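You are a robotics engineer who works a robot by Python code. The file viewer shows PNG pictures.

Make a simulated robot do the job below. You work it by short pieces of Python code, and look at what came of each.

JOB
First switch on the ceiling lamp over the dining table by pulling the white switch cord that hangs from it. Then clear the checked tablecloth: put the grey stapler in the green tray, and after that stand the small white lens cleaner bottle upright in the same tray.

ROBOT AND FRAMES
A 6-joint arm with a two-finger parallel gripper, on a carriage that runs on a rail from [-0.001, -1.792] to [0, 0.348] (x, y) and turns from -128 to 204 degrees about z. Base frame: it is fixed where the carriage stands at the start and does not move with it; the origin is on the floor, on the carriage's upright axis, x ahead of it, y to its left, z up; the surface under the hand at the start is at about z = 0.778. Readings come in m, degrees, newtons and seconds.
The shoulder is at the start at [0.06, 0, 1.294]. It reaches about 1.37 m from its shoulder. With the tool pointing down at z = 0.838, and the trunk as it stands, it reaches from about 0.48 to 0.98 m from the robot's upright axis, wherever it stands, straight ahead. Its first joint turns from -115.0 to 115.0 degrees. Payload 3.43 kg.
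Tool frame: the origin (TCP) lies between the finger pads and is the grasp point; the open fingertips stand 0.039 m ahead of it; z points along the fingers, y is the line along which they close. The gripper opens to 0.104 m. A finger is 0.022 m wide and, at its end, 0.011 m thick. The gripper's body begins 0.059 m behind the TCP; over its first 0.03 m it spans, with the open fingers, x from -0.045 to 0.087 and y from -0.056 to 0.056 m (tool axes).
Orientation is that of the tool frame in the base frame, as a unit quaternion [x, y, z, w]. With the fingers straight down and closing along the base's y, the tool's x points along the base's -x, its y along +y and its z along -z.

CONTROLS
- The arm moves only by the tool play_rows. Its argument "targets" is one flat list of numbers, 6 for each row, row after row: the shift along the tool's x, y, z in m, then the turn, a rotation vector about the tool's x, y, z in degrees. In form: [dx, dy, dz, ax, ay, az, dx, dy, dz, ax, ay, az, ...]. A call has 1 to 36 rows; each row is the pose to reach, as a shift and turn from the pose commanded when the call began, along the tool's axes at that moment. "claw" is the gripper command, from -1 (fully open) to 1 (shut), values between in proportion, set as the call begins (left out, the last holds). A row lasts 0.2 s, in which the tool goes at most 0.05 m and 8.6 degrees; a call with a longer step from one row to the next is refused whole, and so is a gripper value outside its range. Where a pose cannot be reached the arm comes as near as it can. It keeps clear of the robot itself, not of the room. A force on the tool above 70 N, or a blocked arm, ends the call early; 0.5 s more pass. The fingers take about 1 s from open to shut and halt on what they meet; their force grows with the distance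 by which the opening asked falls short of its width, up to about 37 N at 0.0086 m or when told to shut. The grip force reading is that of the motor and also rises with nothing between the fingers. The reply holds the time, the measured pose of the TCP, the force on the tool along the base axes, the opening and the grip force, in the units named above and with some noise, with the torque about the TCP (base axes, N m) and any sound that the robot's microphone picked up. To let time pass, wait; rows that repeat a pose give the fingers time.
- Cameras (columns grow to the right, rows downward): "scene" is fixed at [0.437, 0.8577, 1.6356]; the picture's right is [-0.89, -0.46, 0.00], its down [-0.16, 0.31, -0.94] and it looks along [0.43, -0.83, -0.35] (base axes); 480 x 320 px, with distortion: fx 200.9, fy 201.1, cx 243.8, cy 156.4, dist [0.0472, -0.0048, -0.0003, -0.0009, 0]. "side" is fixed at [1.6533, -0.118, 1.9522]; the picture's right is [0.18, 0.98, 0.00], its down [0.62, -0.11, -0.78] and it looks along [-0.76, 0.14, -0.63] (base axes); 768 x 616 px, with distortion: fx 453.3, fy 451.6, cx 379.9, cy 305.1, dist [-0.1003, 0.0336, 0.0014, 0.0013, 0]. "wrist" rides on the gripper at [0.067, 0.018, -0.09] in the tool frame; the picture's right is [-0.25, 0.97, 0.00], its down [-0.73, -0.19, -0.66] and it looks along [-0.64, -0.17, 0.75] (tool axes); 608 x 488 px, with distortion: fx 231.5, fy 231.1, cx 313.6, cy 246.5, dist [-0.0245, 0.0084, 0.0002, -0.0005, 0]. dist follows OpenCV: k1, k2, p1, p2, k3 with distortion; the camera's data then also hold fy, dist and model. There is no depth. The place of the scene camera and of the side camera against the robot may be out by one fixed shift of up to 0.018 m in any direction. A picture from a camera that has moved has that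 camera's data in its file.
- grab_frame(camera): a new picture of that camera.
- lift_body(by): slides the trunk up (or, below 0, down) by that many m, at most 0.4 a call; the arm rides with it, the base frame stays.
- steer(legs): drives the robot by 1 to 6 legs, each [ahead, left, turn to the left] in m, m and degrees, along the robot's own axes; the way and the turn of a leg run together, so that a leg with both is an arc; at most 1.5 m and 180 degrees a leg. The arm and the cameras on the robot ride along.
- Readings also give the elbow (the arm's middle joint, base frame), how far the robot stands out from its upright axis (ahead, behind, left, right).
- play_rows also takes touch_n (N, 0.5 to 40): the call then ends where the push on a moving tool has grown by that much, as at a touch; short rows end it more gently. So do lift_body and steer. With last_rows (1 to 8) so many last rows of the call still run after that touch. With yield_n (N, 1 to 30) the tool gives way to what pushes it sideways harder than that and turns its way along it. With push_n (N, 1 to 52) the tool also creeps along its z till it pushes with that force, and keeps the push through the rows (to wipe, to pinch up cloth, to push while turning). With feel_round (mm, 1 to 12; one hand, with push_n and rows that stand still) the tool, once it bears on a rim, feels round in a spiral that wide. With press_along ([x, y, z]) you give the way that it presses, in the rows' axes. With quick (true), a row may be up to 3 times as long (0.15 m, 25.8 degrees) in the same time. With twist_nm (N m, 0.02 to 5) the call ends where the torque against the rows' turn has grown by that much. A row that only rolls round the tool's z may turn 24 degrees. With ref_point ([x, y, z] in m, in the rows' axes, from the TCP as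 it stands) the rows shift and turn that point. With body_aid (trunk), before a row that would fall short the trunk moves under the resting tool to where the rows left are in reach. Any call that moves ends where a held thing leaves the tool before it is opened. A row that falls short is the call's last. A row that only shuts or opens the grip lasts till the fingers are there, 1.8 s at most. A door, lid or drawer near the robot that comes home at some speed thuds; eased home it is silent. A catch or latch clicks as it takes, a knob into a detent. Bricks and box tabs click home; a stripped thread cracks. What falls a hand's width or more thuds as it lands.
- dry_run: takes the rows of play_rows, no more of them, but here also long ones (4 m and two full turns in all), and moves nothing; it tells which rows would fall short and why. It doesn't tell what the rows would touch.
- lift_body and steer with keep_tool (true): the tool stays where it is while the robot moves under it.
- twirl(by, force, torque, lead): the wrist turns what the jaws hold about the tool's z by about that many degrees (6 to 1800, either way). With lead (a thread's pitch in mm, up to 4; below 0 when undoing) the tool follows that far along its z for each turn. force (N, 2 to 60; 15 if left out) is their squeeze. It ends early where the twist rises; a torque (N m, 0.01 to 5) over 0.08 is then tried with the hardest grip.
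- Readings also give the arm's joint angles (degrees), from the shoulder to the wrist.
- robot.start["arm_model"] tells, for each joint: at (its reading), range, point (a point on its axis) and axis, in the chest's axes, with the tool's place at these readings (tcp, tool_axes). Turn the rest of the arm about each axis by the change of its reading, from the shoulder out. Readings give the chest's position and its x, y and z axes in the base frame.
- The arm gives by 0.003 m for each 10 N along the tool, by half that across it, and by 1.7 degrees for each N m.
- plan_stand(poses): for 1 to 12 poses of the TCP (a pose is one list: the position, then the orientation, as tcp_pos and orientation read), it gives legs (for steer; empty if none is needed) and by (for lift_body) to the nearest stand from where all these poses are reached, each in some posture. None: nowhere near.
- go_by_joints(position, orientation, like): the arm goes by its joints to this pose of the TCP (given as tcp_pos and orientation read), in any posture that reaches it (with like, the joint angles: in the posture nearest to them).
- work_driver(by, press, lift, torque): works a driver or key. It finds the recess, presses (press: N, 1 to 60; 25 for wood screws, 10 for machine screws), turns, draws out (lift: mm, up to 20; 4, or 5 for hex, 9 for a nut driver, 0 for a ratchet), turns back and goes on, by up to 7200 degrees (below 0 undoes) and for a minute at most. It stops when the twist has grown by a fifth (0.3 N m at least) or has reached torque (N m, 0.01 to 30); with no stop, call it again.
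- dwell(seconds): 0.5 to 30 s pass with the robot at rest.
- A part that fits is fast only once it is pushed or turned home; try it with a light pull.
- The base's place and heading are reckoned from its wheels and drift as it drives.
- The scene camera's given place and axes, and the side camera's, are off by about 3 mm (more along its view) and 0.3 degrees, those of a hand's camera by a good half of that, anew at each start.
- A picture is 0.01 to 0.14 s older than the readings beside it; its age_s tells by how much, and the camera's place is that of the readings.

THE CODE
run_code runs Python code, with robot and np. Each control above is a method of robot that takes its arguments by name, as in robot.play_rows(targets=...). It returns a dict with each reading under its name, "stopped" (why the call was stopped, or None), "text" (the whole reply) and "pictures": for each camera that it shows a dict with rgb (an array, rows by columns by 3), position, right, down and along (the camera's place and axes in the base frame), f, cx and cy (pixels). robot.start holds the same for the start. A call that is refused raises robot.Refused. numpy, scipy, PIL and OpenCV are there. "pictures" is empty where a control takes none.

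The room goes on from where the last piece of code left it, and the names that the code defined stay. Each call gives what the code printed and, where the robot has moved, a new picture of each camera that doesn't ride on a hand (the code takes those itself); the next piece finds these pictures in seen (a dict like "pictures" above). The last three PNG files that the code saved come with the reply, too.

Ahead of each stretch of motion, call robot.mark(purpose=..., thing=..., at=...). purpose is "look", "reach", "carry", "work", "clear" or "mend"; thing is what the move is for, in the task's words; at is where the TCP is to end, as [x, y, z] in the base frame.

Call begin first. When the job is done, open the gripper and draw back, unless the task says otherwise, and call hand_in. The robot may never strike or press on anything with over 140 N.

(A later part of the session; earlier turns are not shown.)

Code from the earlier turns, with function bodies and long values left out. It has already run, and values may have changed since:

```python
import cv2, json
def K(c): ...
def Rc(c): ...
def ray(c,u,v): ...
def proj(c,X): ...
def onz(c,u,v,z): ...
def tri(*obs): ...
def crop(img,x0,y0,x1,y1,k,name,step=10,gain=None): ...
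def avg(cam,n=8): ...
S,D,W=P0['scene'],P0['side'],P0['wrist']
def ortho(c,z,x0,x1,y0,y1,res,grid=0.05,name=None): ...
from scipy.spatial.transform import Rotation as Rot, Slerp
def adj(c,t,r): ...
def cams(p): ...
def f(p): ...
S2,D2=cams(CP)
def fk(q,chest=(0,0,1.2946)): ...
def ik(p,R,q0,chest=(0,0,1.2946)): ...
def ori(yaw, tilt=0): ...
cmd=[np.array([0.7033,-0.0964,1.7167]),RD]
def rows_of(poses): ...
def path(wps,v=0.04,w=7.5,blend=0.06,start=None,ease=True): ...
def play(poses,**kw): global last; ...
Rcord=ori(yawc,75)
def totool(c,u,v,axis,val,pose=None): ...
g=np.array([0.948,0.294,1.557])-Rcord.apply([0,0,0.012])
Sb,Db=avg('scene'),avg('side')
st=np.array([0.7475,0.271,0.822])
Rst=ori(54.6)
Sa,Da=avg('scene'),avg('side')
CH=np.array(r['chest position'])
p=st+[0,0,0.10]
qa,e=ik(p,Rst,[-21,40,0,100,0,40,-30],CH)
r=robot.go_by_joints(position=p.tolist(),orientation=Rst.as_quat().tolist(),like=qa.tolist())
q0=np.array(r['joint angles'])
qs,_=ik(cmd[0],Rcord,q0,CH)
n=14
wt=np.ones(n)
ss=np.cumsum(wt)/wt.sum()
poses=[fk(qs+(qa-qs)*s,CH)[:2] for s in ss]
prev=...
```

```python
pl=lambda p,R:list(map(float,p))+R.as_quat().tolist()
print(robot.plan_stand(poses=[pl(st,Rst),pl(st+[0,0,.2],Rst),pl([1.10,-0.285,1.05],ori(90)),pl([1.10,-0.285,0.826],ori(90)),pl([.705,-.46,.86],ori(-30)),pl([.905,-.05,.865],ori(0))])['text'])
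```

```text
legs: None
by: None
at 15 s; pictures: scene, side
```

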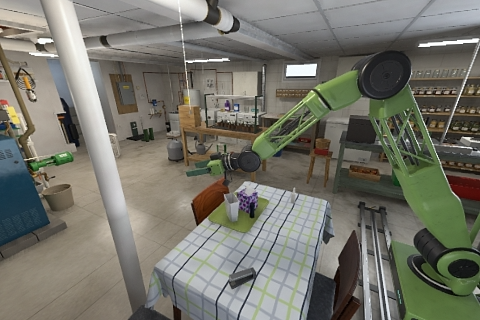

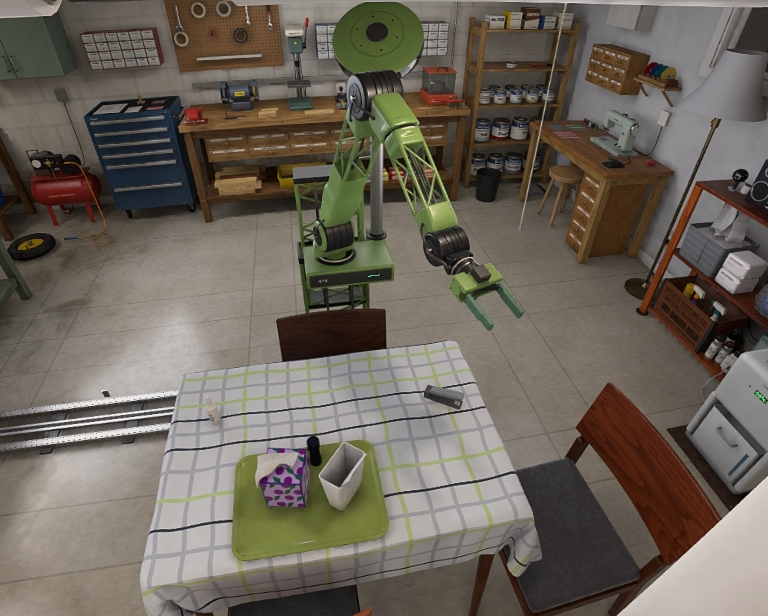

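```python
for a in [pl(st,Rst),pl(st+[0,0,.2],Rst),pl([1.10,-0.285,1.05],ori(90)),pl([1.10,-0.285,0.826],ori(90)),pl([.705,-.46,.86],ori(-30)),pl([.905,-.05,.865],ori(0))]:
    print(a[:3],robot.plan_stand(poses=[a])['text'].replace('\n',' '))
def jpath(qs,qa,n,ch):
    wt=np.ones(n);wt[0]=wt[-1]=.5;ss=np.cumsum(wt)/wt.sum()
    return [fk(qs+(qa-qs)*s,ch)[:2] for s in ss]
for turn in(6,10):
    Z=Rot.from_euler('z',-turn,degrees=True);T=lambda p,R:(Z.apply(p),Z*R)
    qa2,_=ik(*T(p,Rst),qa,CH)
    print(turn,qa2,robot.dry_run(targets=rows_of(jpath(qs,qa2,14,CH)+[T(*a) for a in[(st,Rst),(st+[0,0,.2],Rst),(np.array([1.10,-0.285,1.05]),ori(90)),(np.array([1.10,-0.285,0.826]),ori(90))]]))['text'])
```

```text
[0.7475, 0.271, 0.822] legs: [[0.0, 0.0744, 0.0]] by: 0.0
[0.7475, 0.271, 1.022] legs: [[0.0, 0.0744, 0.0]] by: 0.0
[1.1, -0.285, 1.05] legs: [[-0.0001, -0.0756, 0.0]] by: 0.1
[1.1, -0.285, 0.826] legs: [[-0.0001, -0.0756, 0.0]] by: 0.0
[0.705, -0.46, 0.86] legs: [[0.0, 0.0, -15.0]] by: 0.0
[0.905, -0.05, 0.865] legs: [] by: 0.0
6 [-14.9779  41.5518  -0.     112.3803  -0.      26.0579 -33.6121] would fall short: row 17, 18 (row 17: the arm would meet the robot's body; short by 0.012 m and 1.0 degrees; no clear posture reaches the last pose from here; it does with the tool turned by [-12.0, -9.0, 0.0] degrees about the base axes; with body_aid the robot looks for a place from which the rows are in reach)
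10 [-10.6561  41.5129  -0.     112.4978  -0.      25.9793 -33.9339] would fall short: row 17, 18 (row 17: the arm would meet the robot's body; short by 0.121 m and 6.0 degrees; no clear posture reaches the last pose from here; it does with the tool turned by [-30.0, 5.0, 0.0] degrees about the base axes; with body_aid the robot looks for a place from which the rows are in reach)
at 15 s; pictures: scene, side
```

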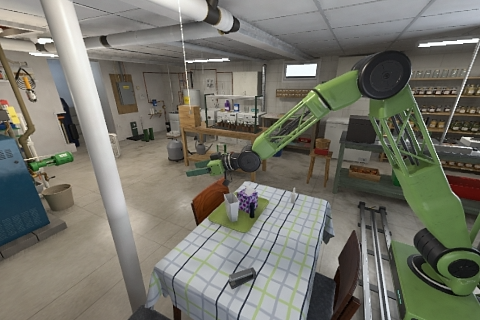

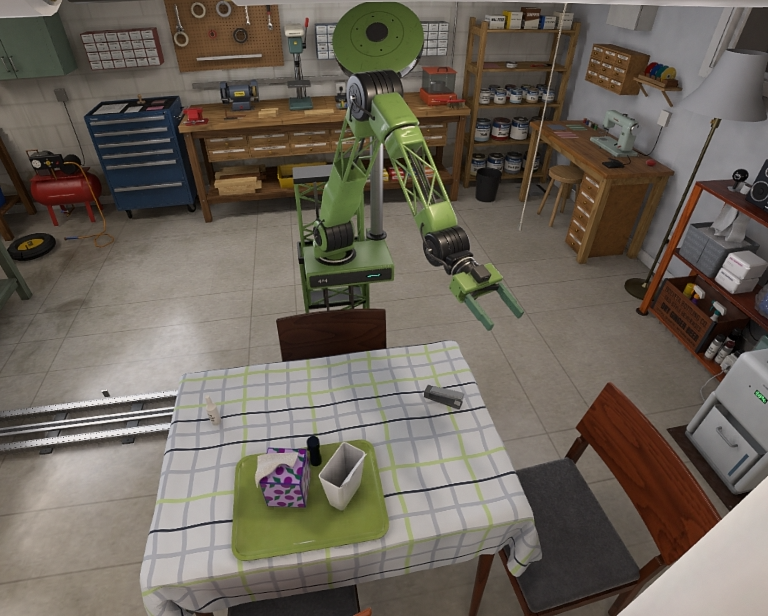

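```python
robot.mark(purpose="reach",thing="grey stapler",at=st.tolist())
r=robot.steer(legs=[[0,0.10,0]]);print(r['text'])
assert not r['stopped']
CH=np.array(r['chest position']);cmd[:]=[np.array(r['tcp_pos']),Rot.from_quat(r['orientation'])]
qs,_=ik(cmd[0],cmd[1],r['joint angles'],CH);qa,e=ik(p,Rst,qa,CH);print(qs,qa)
poses=jpath(qs,qa,13,CH);poses[-1]=(p,Rst)
d=robot.dry_run(targets=rows_of(poses+[(st,Rst)]));print(d['text'])
if 'would fall short' not in d['text'] or 'none' in d['text'].lower():
    r=play(poses)
    W4=avg('wrist',4);crop(W4,0,0,608,488,2,'a.png',50)
    ortho(W4,0.78,0.65,0.85,0.17,0.37,0.00025,grid=0.02,name='b.png')
```

```text
time_s: 16.4
tcp_pos: [0.938, 0.3887, 1.3102]
orientation: [-0.126, 0.783, 0.096, 0.602]
contact_force: [0.6, 0.7, -0.2]
torque: [0.02, 0.01, -0.01]
gripper_width: 0.0755
grip_force: 0.1
joint angles: [-18.4, 26.3, 0.0, 106.4, 0.4, -27.7, -0.3]
elbow: [0.3909, 0.2108, 1.6449]
trunk travel left (down, up): [-0.66, 0.33]
robot x, y, heading: [0.0001, 0.0981, 0.1]
stands out: [0.987, 0.252, 0.479, 2.121]
chest position: [0.0016, 0.0982, 1.0454]
chest axes: [[1.0, 0.0002, 0.0], [-0.0002, 1.0, -0.0001], [0.0, 0.0001, 1.0]]
[-18.3708  26.2469   0.     106.5256   0.3645 -27.8792  -0.3556] [-14.1328  40.4135  -0.     116.2783  -0.      23.2982 -40.4571]
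every row is in reach
time_s: 19.4
tcp_pos: [0.7484, 0.2728, 0.9213]
orientation: [-0.457, 0.889, 0.001, 0.002]
contact_force: [0.0, -0.3, 0.3]
torque: [-0.03, -0.01, 0.0]
gripper_width: 0.0755
grip_force: 0.0
joint angles: [-14.1, 40.5, 0.0, 116.1, 0.2, 23.2, -40.5]
elbow: [0.5298, 0.2159, 1.5381]
joints allow a turn about the tool's z of: [210.0, -130.0]
trunk travel left (down, up): [-0.66, 0.33]
robot x, y, heading: [0.0001, 0.0986, 0.1]
stands out: [0.813, 0.252, 0.479, 2.122]
chest position: [0.0015, 0.0987, 1.0455]
chest axes: [[1.0, 0.0002, 0.0001], [-0.0002, 1.0, 0.0], [-0.0001, 0.0, 1.0]]
err [ 0.0009  0.0018 -0.0007] [ 0.207  -0.1512 -0.1882]
at 19 s; pictures: scene, side, a.png, b.png
```

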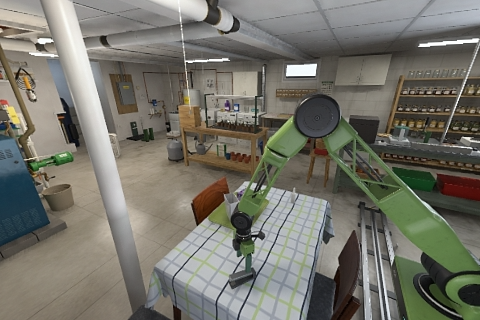

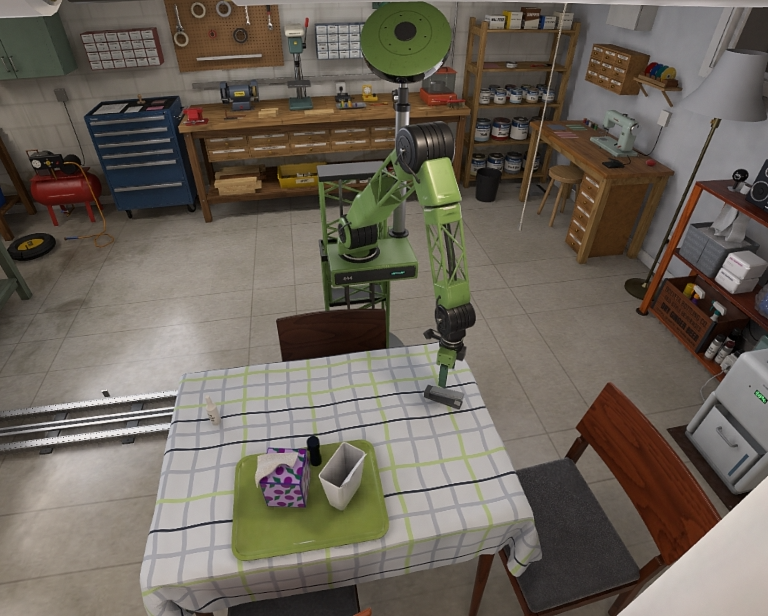

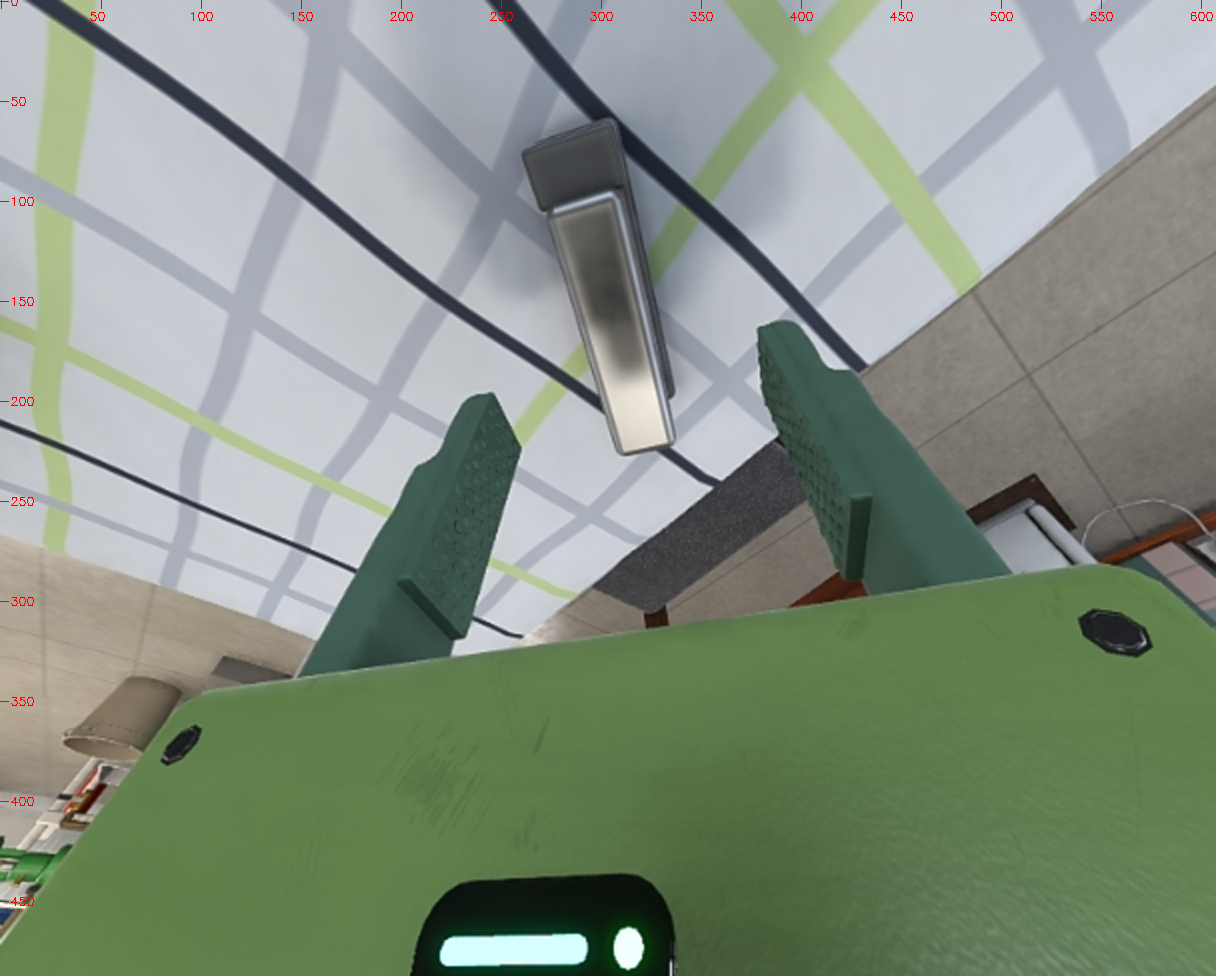

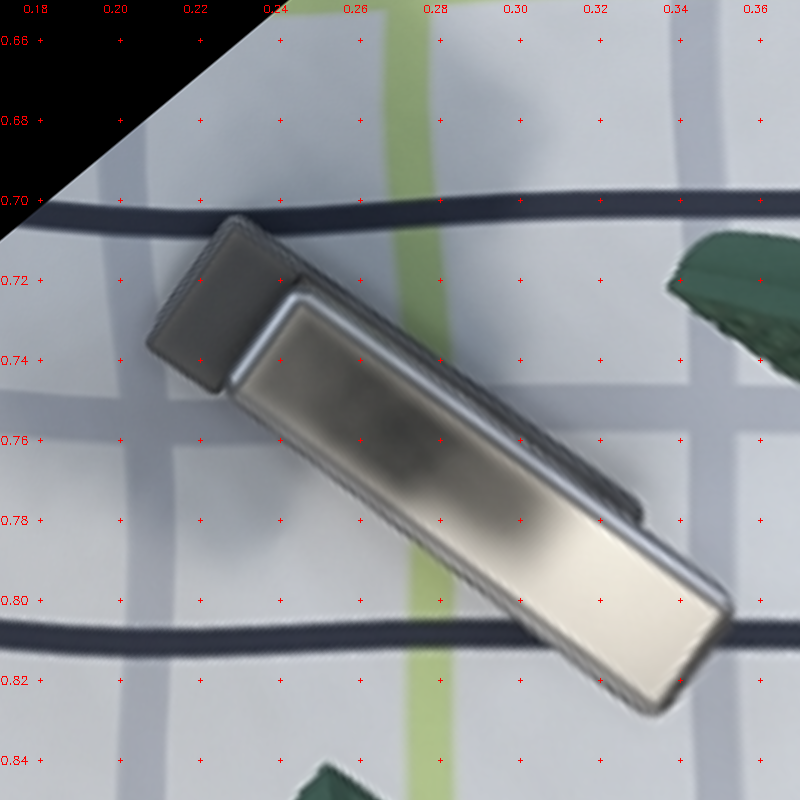

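```python
a=[onz(W4,u,v,z) for u,v,z in[(260,75,.811),(306,59.5,.811),(309.5,227.5,.829),(338,222,.829)]]
print(a);rear=(a[0]+a[1])/2;front=(a[2]+a[3])/2
print((rear+front)/2,np.degrees(np.arctan2(*(front-rear)[[1,0]])),np.linalg.norm(a[0]-a[1]),np.linalg.norm(a[2]-a[3]))
def shift(c,pts,h=0.035,ref=None,z=.778):
    ref=ref or W
    for x,y in pts:
        T=ortho(c,z,x-h,x+h,y-h,y+h,.0005,0);I=ortho(ref,.778,x-h-.015,x+h+.015,y-h-.015,y+h+.015,.0005,0)
        _,mx,_,l=cv2.minMaxLoc(cv2.matchTemplate(I,T,cv2.TM_CCOEFF_NORMED))
        print(x,y,-np.array([l[1]-30,l[0]-30])*.0005,round(mx,2))
shift(W4,[(0.68,0.31),(0.83,0.15),(0.85,0.21),(0.95,0.14),(1.0,0.21)])
```

```text
[array([0.7302, 0.2087, 0.811 ]), array([0.7028, 0.2283, 0.811 ]), array([0.8011, 0.3115, 0.829 ]), array([0.7784, 0.3284, 0.829 ])]
[0.7531 0.2692 0.82  ] 54.177860868788464 0.03366255292523406 0.028240473475717693
0.68 0.31 [0.0045 0.001 ] 0.94
0.83 0.15 [ 0.006  -0.0025] 0.98
0.85 0.21 [ 0.0055 -0.002 ] 0.6
0.95 0.14 [ 0.007 -0.002] 0.97
1.0 0.21 [ 0.0065 -0.002 ] 0.76
at 19 s; pictures: none, as the robot has not moved
```

```python
st=np.array([0.7515,0.2672,0.8205]);Rst=ori(54.2)
robot.mark(purpose="reach",thing="grey stapler",at=st.tolist())
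poses=path([(st+[0,0,0.012],Rst)],v=0.028)+[(st+[0,0,0.004],Rst),(st,Rst)]
r=play(poses,claw=-0.15)
if not r['stopped'] and abs(r['contact_force'][2])<4:
    r=play([tuple(cmd)],claw=1)
W5=avg('wrist',2);crop(W5,0,0,608,488,2,'a.png',50)
crop(avg('side',3),400,330,490,420,10,'b.png')
```

```text
time_s: 21.3
tcp_pos: [0.7515, 0.2691, 0.8201]
orientation: [-0.457, 0.889, 0.001, 0.001]
contact_force: [0.1, 0.7, -0.3]
torque: [-0.02, -0.01, 0.02]
gripper_width: 0.0595
grip_force: 0.0
joint angles: [-13.8, 48.5, 0.0, 116.5, 0.3, 14.8, -40.9]
elbow: [0.5921, 0.2288, 1.4675]
joints allow a turn about the tool's z of: [210.0, -130.0]
trunk travel left (down, up): [-0.66, 0.33]
robot x, y, heading: [0.0001, 0.0986, 0.1]
stands out: [0.814, 0.252, 0.479, 2.122]
chest position: [0.0016, 0.0987, 1.0454]
chest axes: [[1.0, 0.0002, 0.0], [-0.0002, 1.0, 0.0], [0.0, 0.0, 1.0]]
err [ 0.      0.0019 -0.0004] [ 0.1543 -0.0498  0.2118]
time_s: 22.0
tcp_pos: [0.7513, 0.2688, 0.8199]
orientation: [-0.457, 0.889, 0.001, 0.001]
contact_force: [-0.3, -0.1, -0.2]
mean force: [0.17, 0.06, 0.19]
torque: [-0.01, 0.0, 0.04]
gripper_width: 0.0298
grip_force: 36.9
joint angles: [-13.8, 48.5, 0.0, 116.6, 0.3, 14.8, -40.9]
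elbow: [0.5921, 0.2288, 1.4675]
joints allow a turn about the tool's z of: [210.0, -130.0]
trunk travel left (down, up): [-0.66, 0.33]
robot x, y, heading: [0.0001, 0.0986, 0.1]
stands out: [0.814, 0.252, 0.479, 2.122]
chest position: [0.0016, 0.0987, 1.0454]
chest axes: [[1.0, 0.0002, 0.0], [-0.0002, 1.0, 0.0], [0.0, 0.0, 1.0]]
err [-0.0002  0.0016 -0.0006] [ 0.1543 -0.0498  0.2118]
at 22 s; pictures: scene, side, a.png, b.png
```

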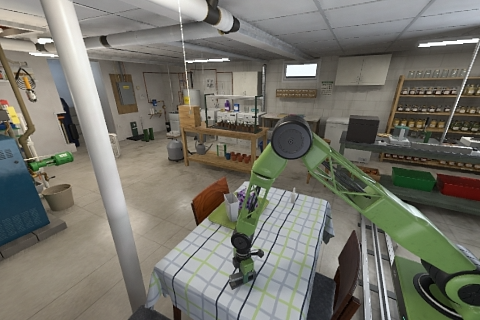

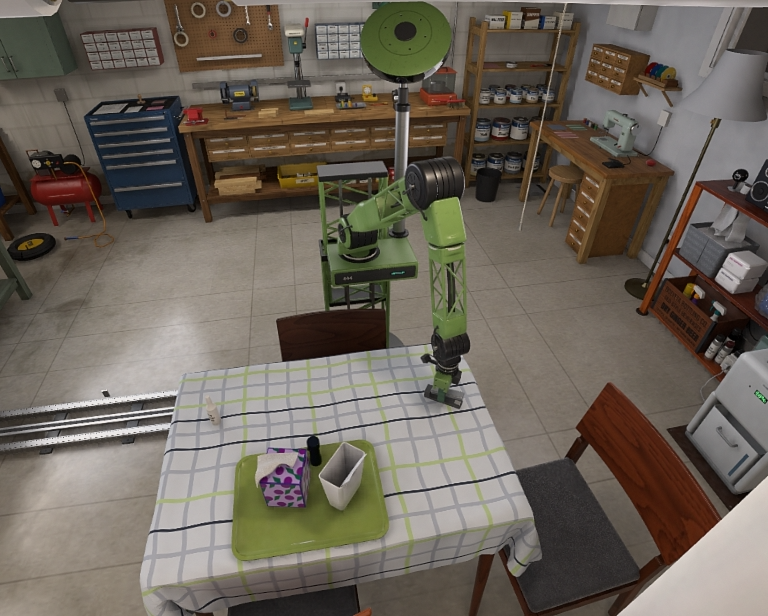

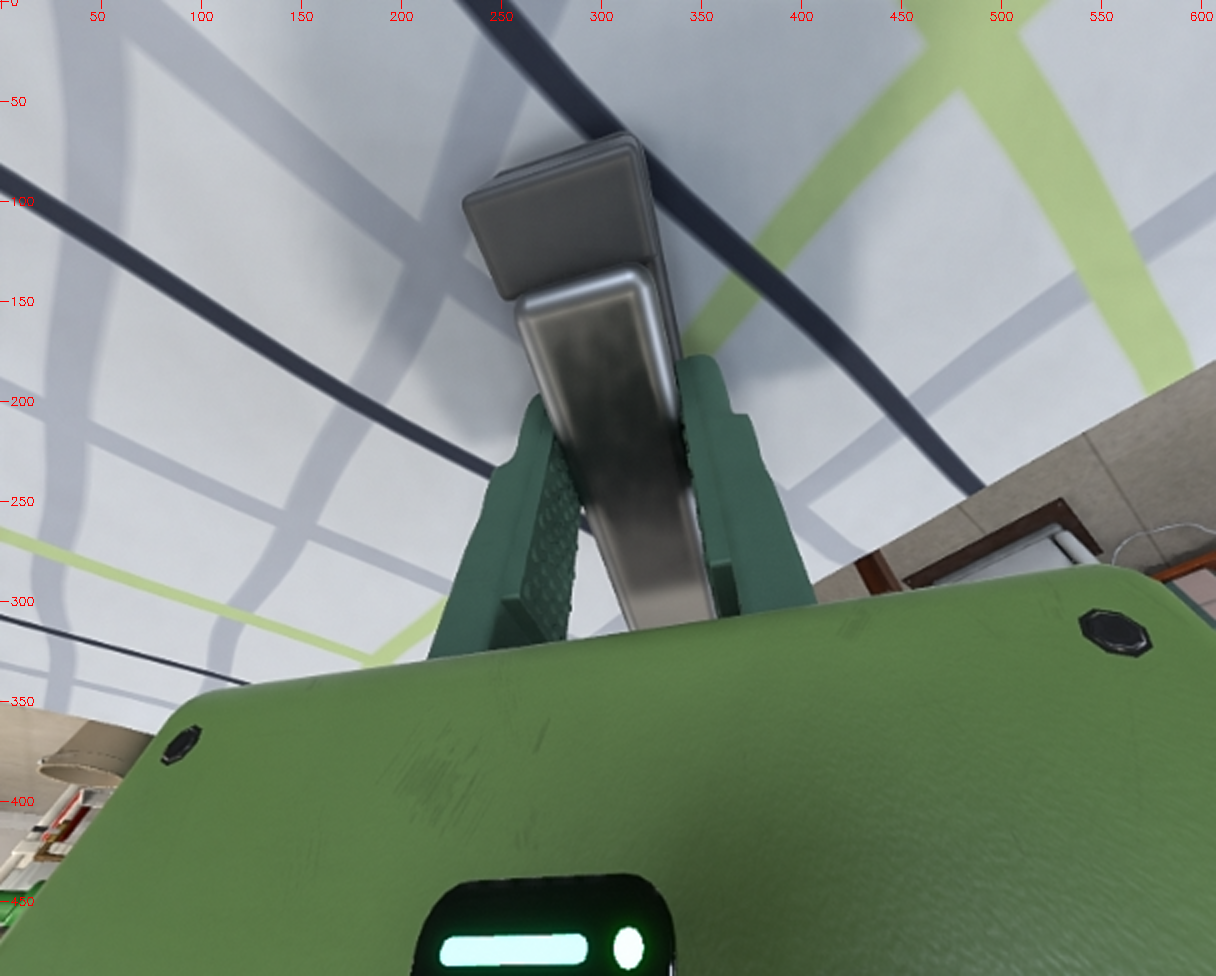

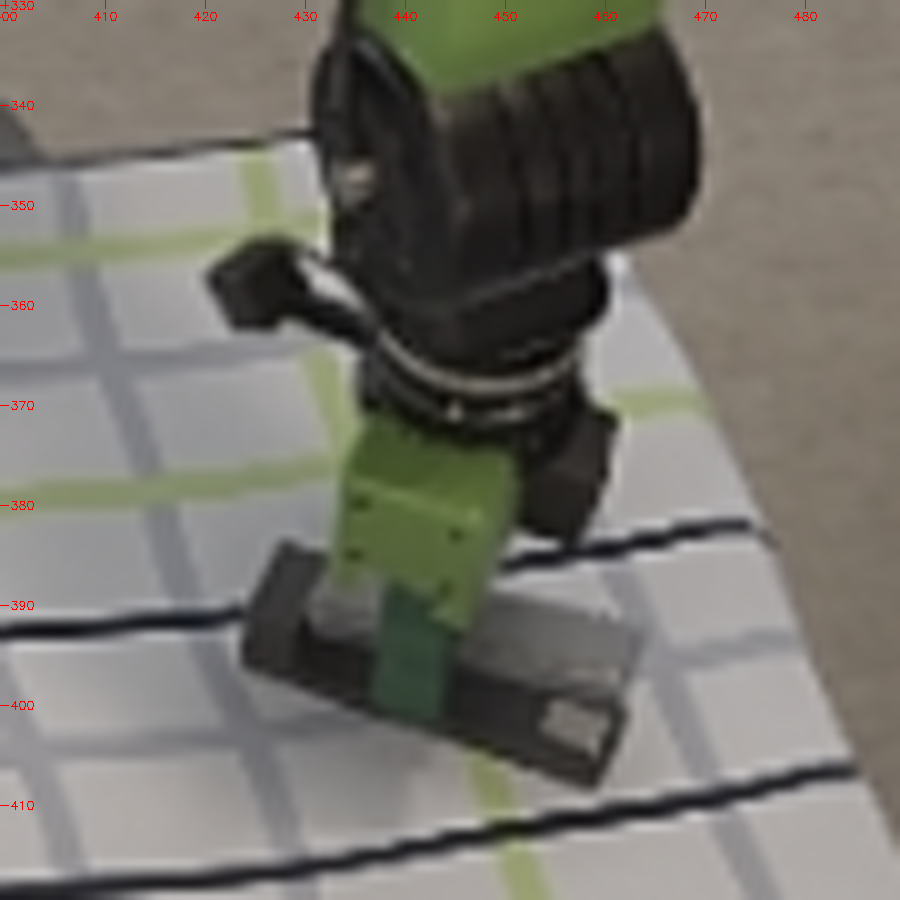

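```python
ps=np.array([1.105,-0.275,0.824]);Rp=ori(90)
robot.mark(purpose="carry",thing="grey stapler",at=ps.tolist())
r=play(path([(st+[0,0,0.05],Rst),(np.array([0.765,0.23,1.0]),ori(68))],v=0.03,blend=0.03))
assert not r['stopped'] and r['gripper_width']>0.02
r=robot.steer(legs=[[0,-0.40,0]]);print(r['text'])
assert not r['stopped']
CH=np.array(r['chest position']);cmd[:]=[np.array(r['tcp_pos']),Rot.from_quat(r['orientation'])]
W6=avg('wrist',4);crop(W6,0,0,608,488,2,'a.png',50)
poses=path([(np.array([ps[0],ps[1],0.99]),Rp)],v=0.04)
d=robot.dry_run(targets=rows_of(poses+[(ps,Rp)]));print(d['text'])
ortho(W6,0.78,0.6,1.2,-0.5,0.1,0.0006,grid=0.05,name='b.png');
```

```text
time_s: 24.1
tcp_pos: [0.7643, 0.2311, 0.9994]
orientation: [-0.56, 0.828, 0.002, 0.001]
contact_force: [0.5, -0.2, -2.9]
torque: [0.03, 0.02, 0.0]
gripper_width: 0.0298
grip_force: 36.9
joint angles: [-10.5, 35.3, 0.0, 113.2, 0.3, 31.4, -57.8]
elbow: [0.4892, 0.1778, 1.5807]
joints allow a turn about the tool's z of: [230.0, -110.0]
trunk travel left (down, up): [-0.66, 0.33]
robot x, y, heading: [0.0001, 0.0986, 0.1]
stands out: [0.83, 0.251, 0.479, 2.122]
chest position: [0.0019, 0.0987, 1.0454]
chest axes: [[1.0, 0.0002, -0.0004], [-0.0002, 1.0, 0.0], [0.0004, 0.0, 1.0]]
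err [-0.0007  0.0011 -0.0006] [0.2542 0.0332 0.1432]
time_s: 26.5
tcp_pos: [0.7641, -0.1715, 0.9987]
orientation: [-0.559, 0.829, 0.002, 0.002]
contact_force: [0.4, -0.5, -1.2]
torque: [0.08, 0.01, 0.01]
gripper_width: 0.0298
grip_force: 37.4
joint angles: [-10.5, 35.3, 0.0, 113.2, 0.4, 31.4, -57.8]
elbow: [0.4909, -0.2232, 1.5832]
trunk travel left (down, up): [-0.66, 0.33]
robot x, y, heading: [-0.0006, -0.3018, -0.2]
stands out: [0.83, 0.252, 0.879, 1.721]
chest position: [-0.0002, -0.3014, 1.0453]
chest axes: [[1.0, -0.0021, 0.0], [0.0021, 1.0, 0.0006], [0.0, -0.0006, 1.0]]
every row is in reach
at 26 s; pictures: scene, side, a.png, b.png
```

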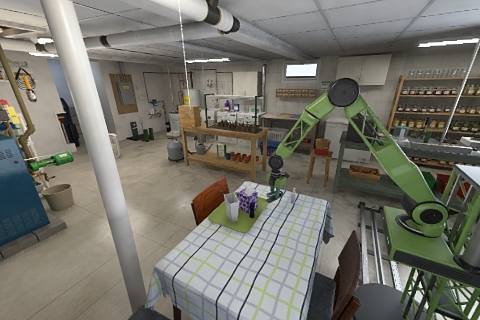

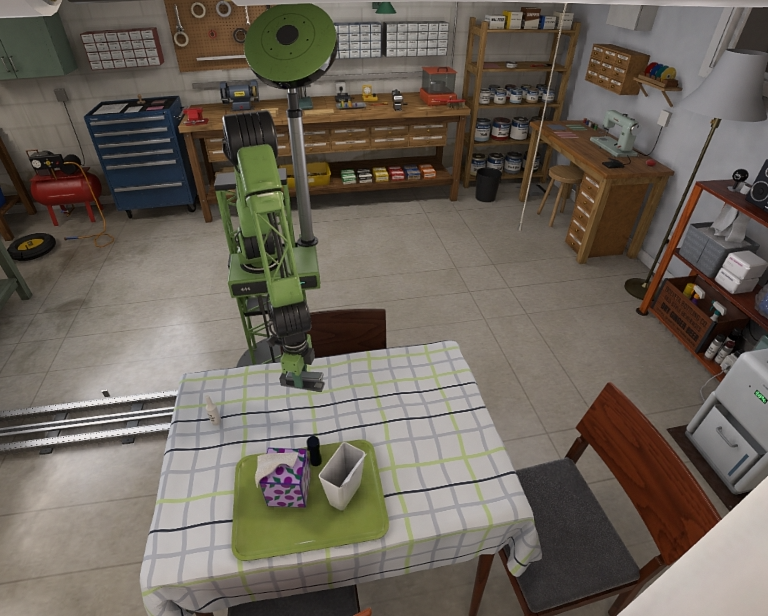

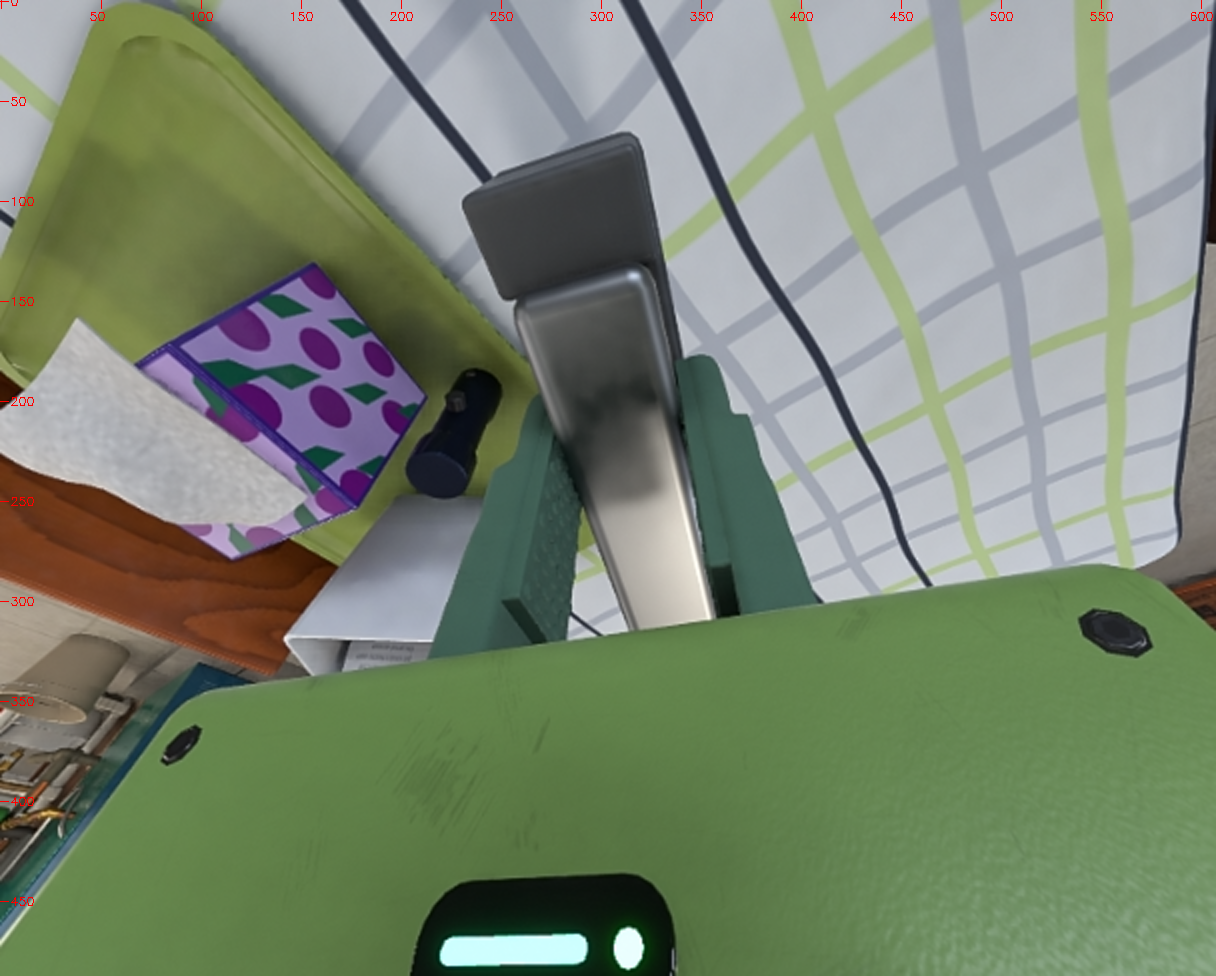

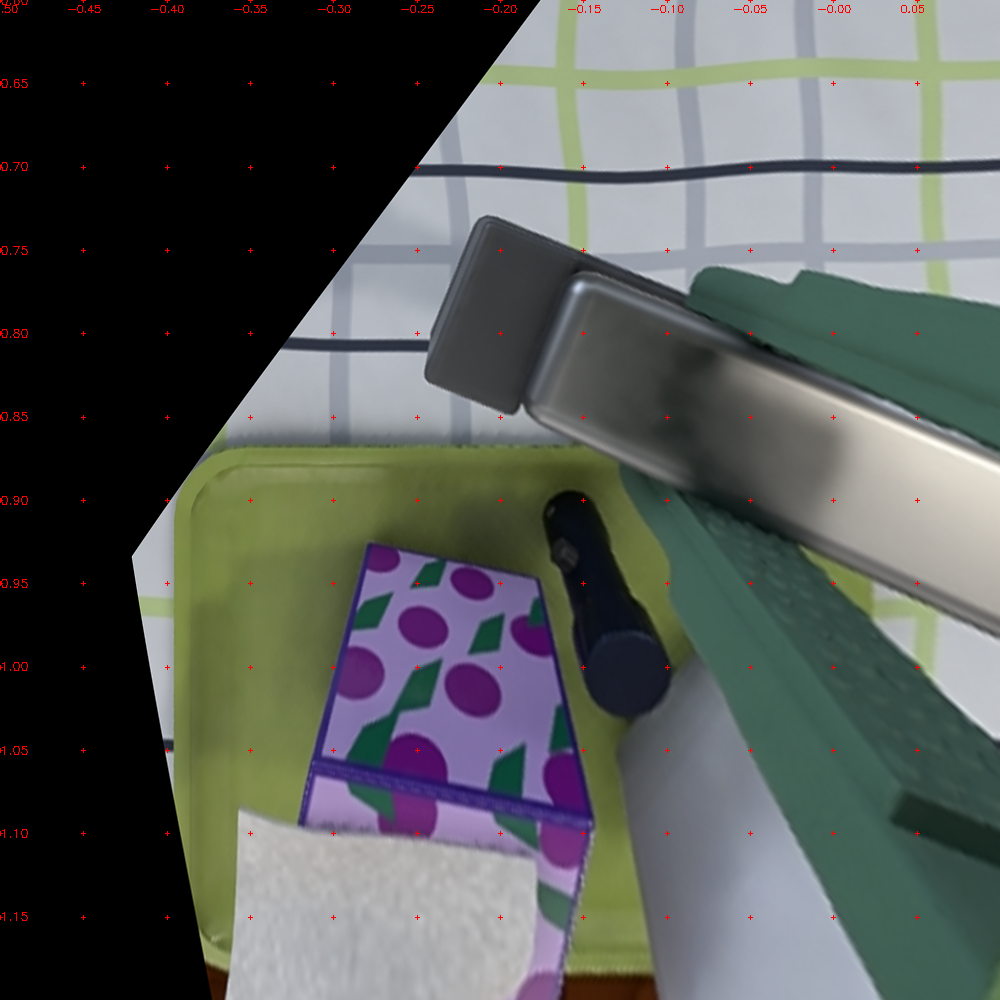

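```python
print('tissue tip',tri((D2,257,455.5),(W6,38,158)),tri((D2,297,452),(W6,154,247)))
poses=path([(np.array([ps[0],ps[1],1.0]),Rp),(np.array([ps[0],ps[1],0.90]),Rp)],v=0.04,blend=0.035)
r=play(poses)
W7=avg('wrist',4);crop(W7,0,0,608,488,2,'a.png',50)
ortho(W7,0.782,0.95,1.22,-0.42,-0.1,0.0004,grid=0.02,name='b.png')
crop(avg('side',3),200,420,400,590,6,'c.png')
```

```text
tissue tip (array([ 0.9396, -0.3041,  0.9039]), [0.0005, 0.0005]) (array([ 0.9501, -0.1986,  0.9092]), [0.0004, 0.0004])
time_s: 29.5
tcp_pos: [1.1056, -0.276, 0.8993]
orientation: [-0.706, 0.708, 0.0, 0.001]
contact_force: [-1.1, 0.5, -1.7]
torque: [0.02, 0.01, 0.02]
gripper_width: 0.0298
grip_force: 36.7
joint angles: [-1.5, 62.5, 0.0, 60.0, 0.1, 57.4, -88.4]
elbow: [0.691, -0.2866, 1.3231]
joints allow a turn about the tool's z of: [260.0, -80.0]
trunk travel left (down, up): [-0.66, 0.33]
robot x, y, heading: [-0.0006, -0.3019, -0.2]
stands out: [1.163, 0.251, 0.879, 1.721]
chest position: [-0.0004, -0.301, 1.0446]
chest axes: [[1.0, -0.0022, -0.0003], [0.0022, 1.0, 0.0], [0.0003, 0.0, 1.0]]
err [ 0.0006 -0.001  -0.0007] [ 0.081  -0.081  -0.1621]
at 30 s; pictures: scene, side, a.png, b.png, c.png
```

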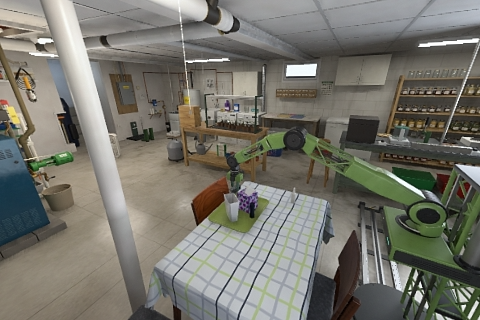

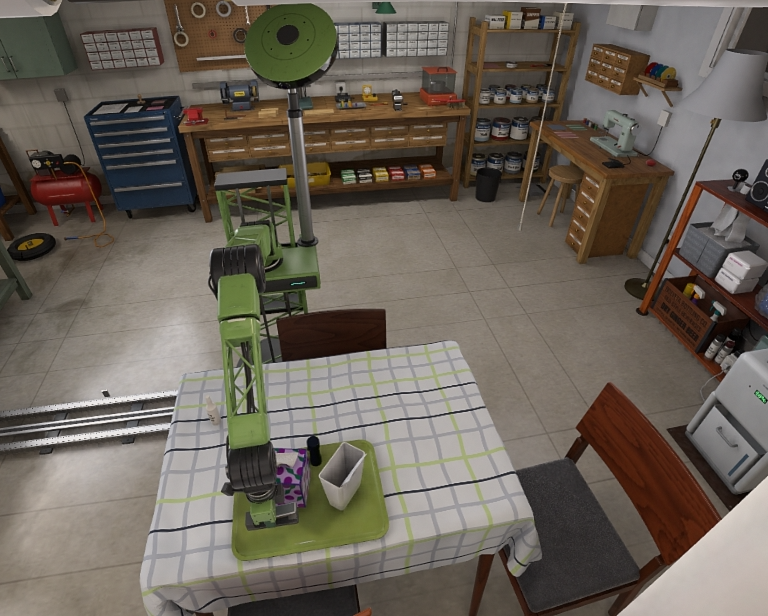

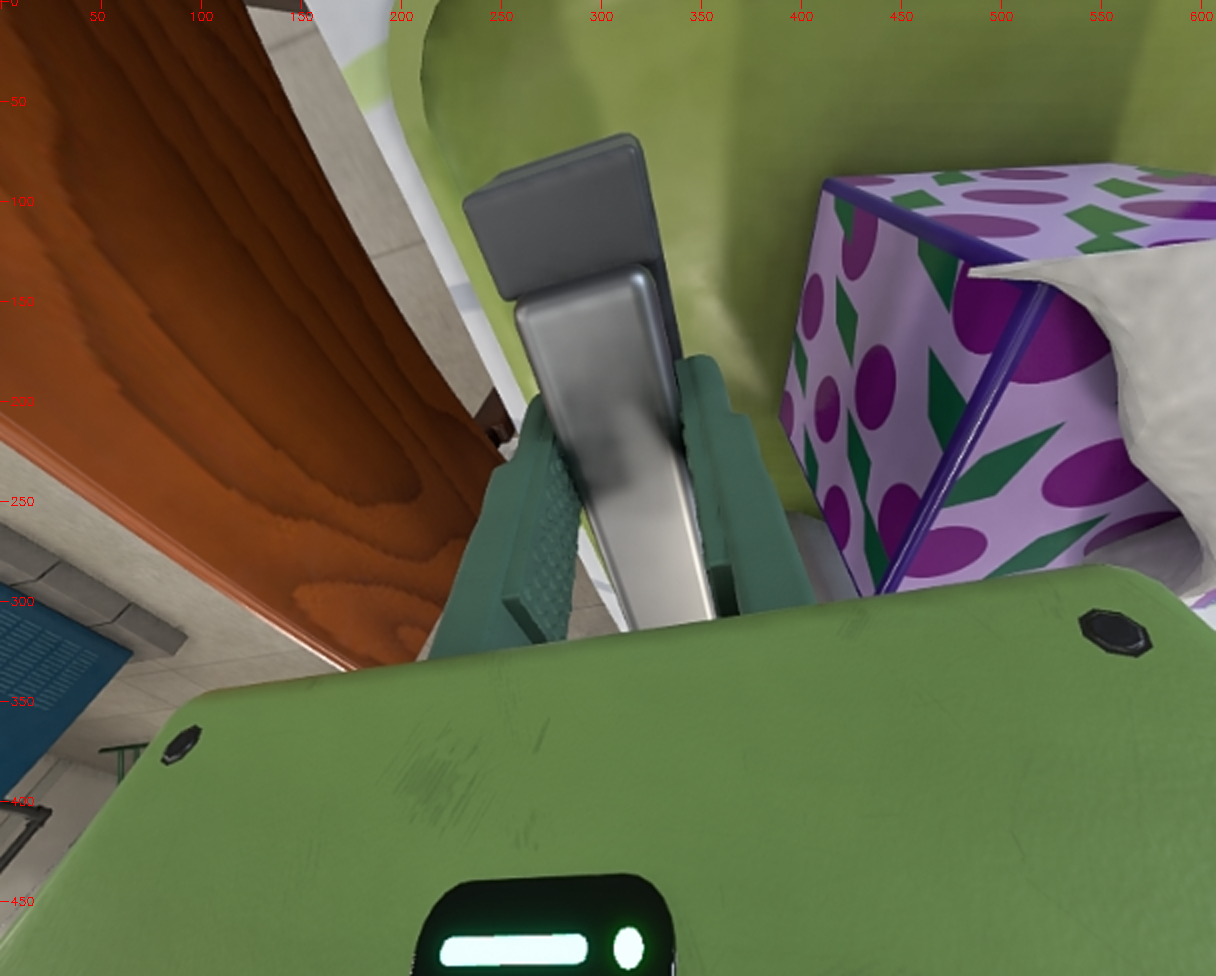

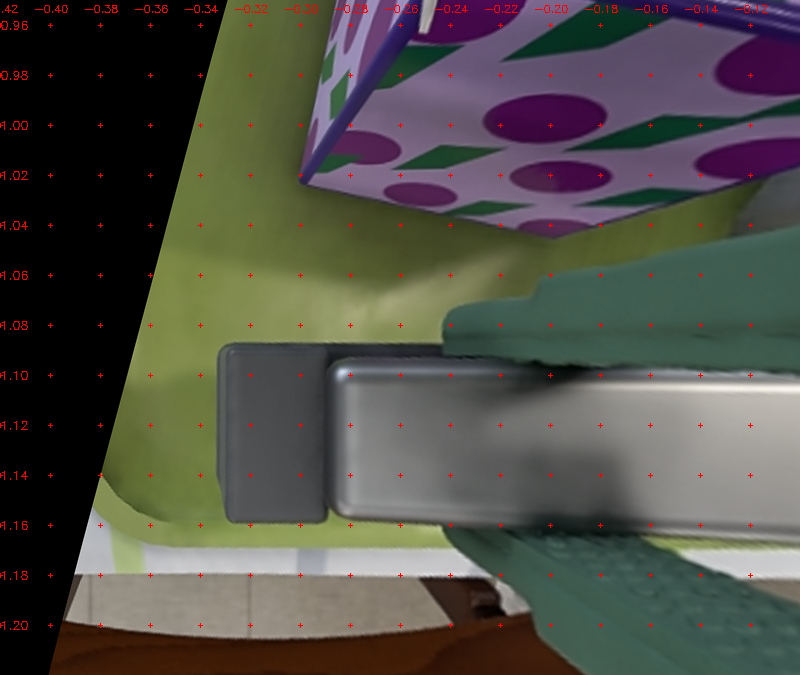

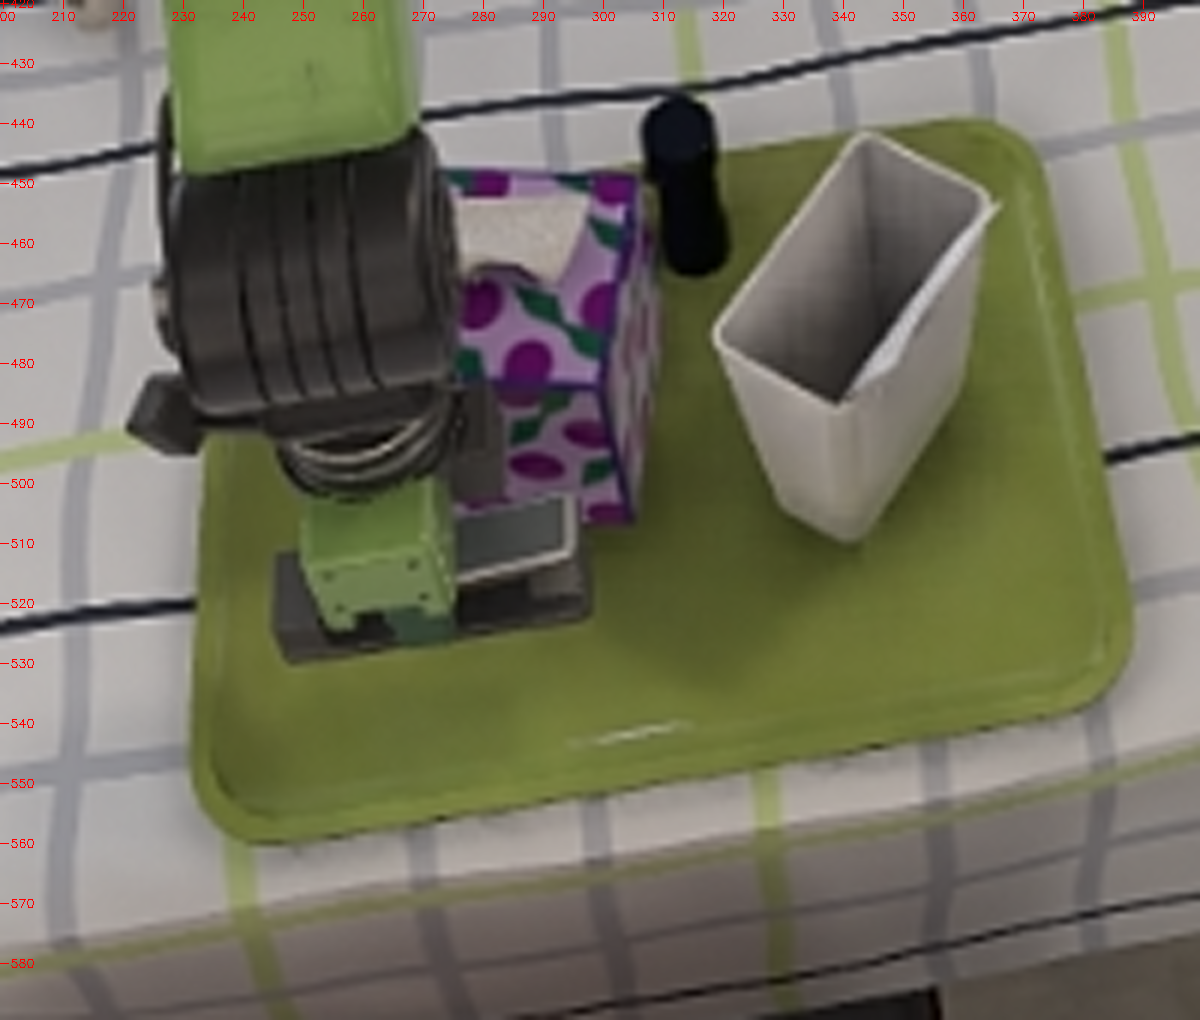

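```python
ps=np.array([1.103,-0.275,0.823])
r=play(path([(np.array([ps[0],ps[1],0.835]),Rp)],v=0.025))
assert not r['stopped']
r=play([(np.array([ps[0],ps[1],0.835-0.003*i]),Rp) for i in range(1,7)],touch_n=3)
W8=avg('wrist',2);crop(W8,0,0,608,488,2,'a.png',50)
```

```text
time_s: 30.8
tcp_pos: [1.1028, -0.2761, 0.8339]
orientation: [-0.706, 0.708, 0.0, 0.001]
contact_force: [-0.1, -0.6, -2.0]
torque: [0.01, -0.01, -0.02]
gripper_width: 0.0298
grip_force: 36.7
joint angles: [-1.5, 65.5, 0.0, 61.4, 0.1, 53.0, -88.4]
elbow: [0.7078, -0.2856, 1.2862]
joints allow a turn about the tool's z of: [260.0, -80.0]
trunk travel left (down, up): [-0.66, 0.33]
robot x, y, heading: [-0.0006, -0.3018, -0.2]
stands out: [1.161, 0.252, 0.879, 1.721]
chest position: [-0.0006, -0.301, 1.0446]
chest axes: [[1.0, -0.0021, 0.0], [0.0021, 1.0, 0.0], [0.0, 0.0, 1.0]]
err [-0.0002 -0.0011 -0.0011] [ 0.081  -0.081  -0.1621]
time_s: 32.4
tcp_pos: [1.1032, -0.2757, 0.8236]
orientation: [-0.706, 0.708, 0.0, 0.001]
contact_force: [0.5, 0.0, -1.4]
torque: [0.03, 0.02, -0.01]
gripper_width: 0.0298
grip_force: 36.9
joint angles: [-1.5, 66.1, 0.0, 61.4, 0.1, 52.4, -88.5]
elbow: [0.7092, -0.286, 1.2794]
joints allow a turn about the tool's z of: [260.0, -80.0]
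trunk travel left (down, up): [-0.66, 0.33]
robot x, y, heading: [-0.0006, -0.3019, -0.2]
stands out: [1.161, 0.252, 0.879, 1.721]
chest position: [-0.0006, -0.3011, 1.0445]
chest axes: [[1.0, -0.0022, 0.0], [0.0022, 1.0, 0.0], [0.0, 0.0, 1.0]]
stopped in row 6: the force on the tool changed by as much as was asked; the commanded pose now lies on the row's line, as far along as the tool got
err [0. 0. 0.] [0. 0. 0.]
at 33 s; pictures: scene, side, a.png
```

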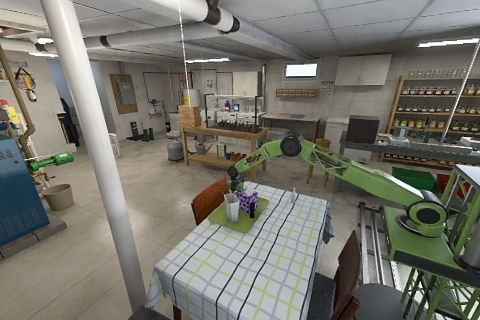

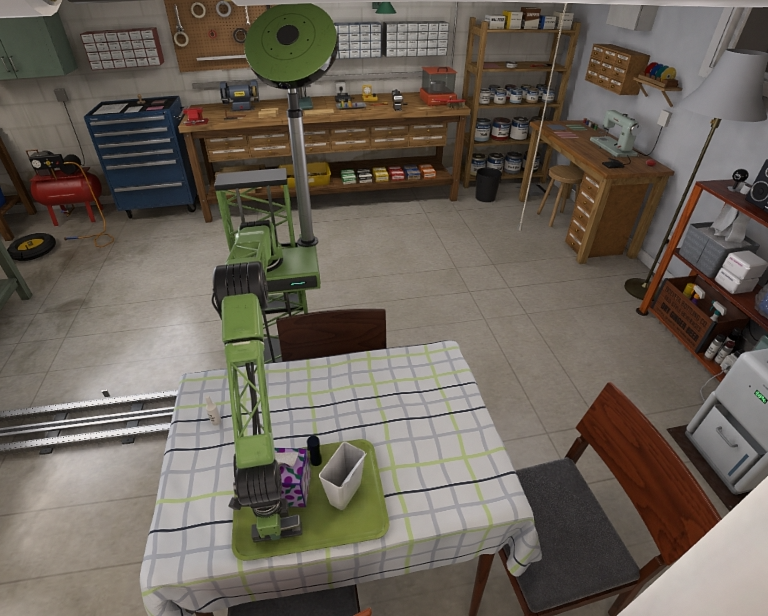

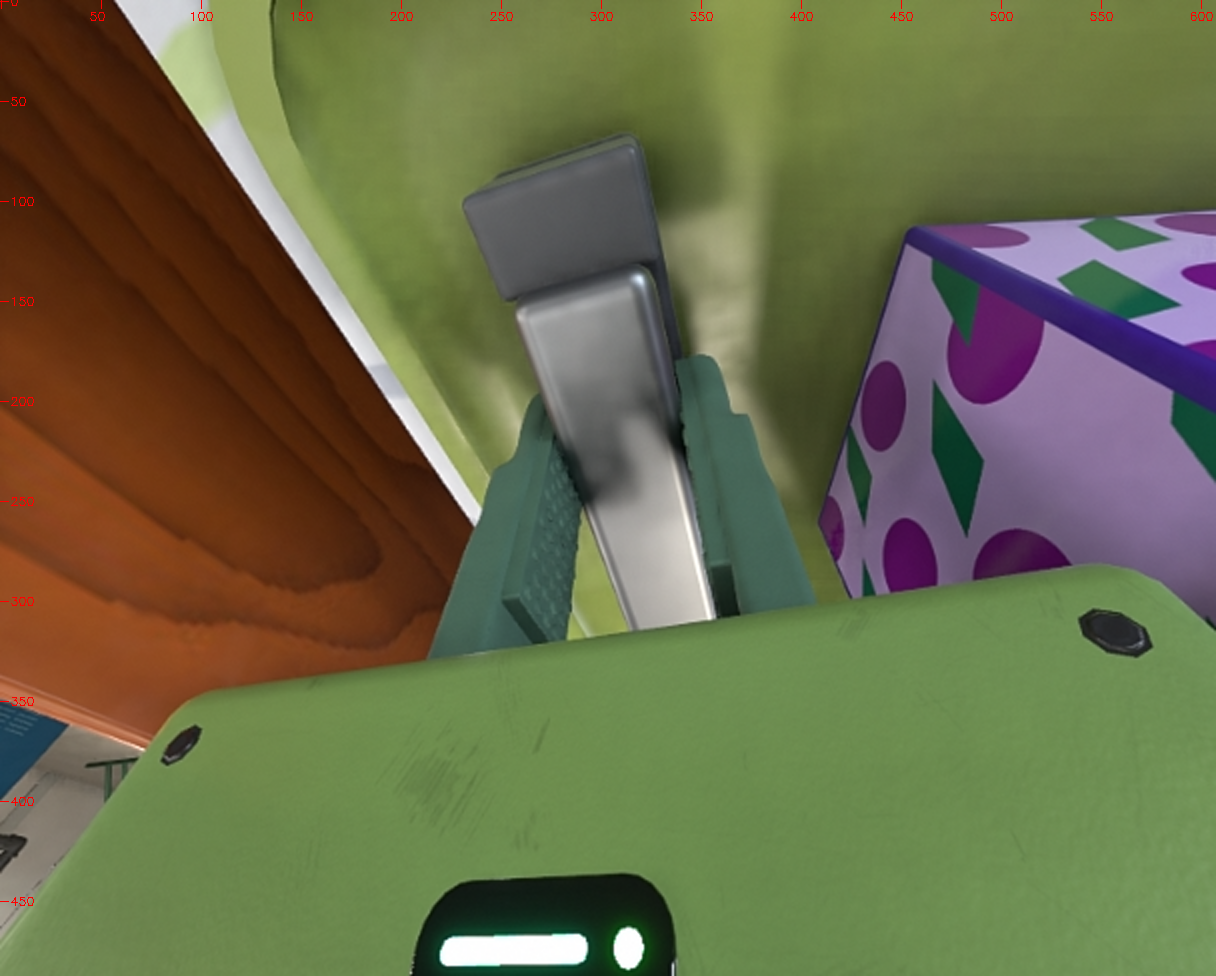

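```python
cmd[:]=[np.array([ps[0],ps[1],0.824]),Rp]
robot.mark(purpose="clear",thing="grey stapler",at=[ps[0],ps[1],0.98])
r=play([tuple(cmd)],claw=0.1)
crop(D,195,385,230,432,20,'a.png',5);crop(W,205,92,235,120,28,'b.png',5);crop(S,283,180,305,210,30,'c.png',5)
```

```text
time_s: 33.1
tcp_pos: [1.1033, -0.2756, 0.8236]
orientation: [-0.706, 0.708, 0.0, 0.001]
contact_force: [-0.5, 0.5, -0.4]
mean force: [0.03, -0.19, -0.36]
torque: [-0.01, 0.0, -0.02]
gripper_width: 0.0466
grip_force: 0.1
joint angles: [-1.5, 66.1, 0.0, 61.4, 0.2, 52.4, -88.5]
elbow: [0.7092, -0.286, 1.2794]
joints allow a turn about the tool's z of: [260.0, -80.0]
trunk travel left (down, up): [-0.66, 0.33]
robot x, y, heading: [-0.0006, -0.3018, -0.2]
stands out: [1.161, 0.252, 0.879, 1.721]
chest position: [-0.0006, -0.301, 1.0446]
chest axes: [[1.0, -0.0021, 0.0], [0.0021, 1.0, 0.0], [0.0, 0.0, 1.0]]
err [ 0.0003 -0.0006 -0.0004] [ 0.081  -0.081  -0.1621]
at 33 s; pictures: scene, side, a.png, b.png, c.png
```

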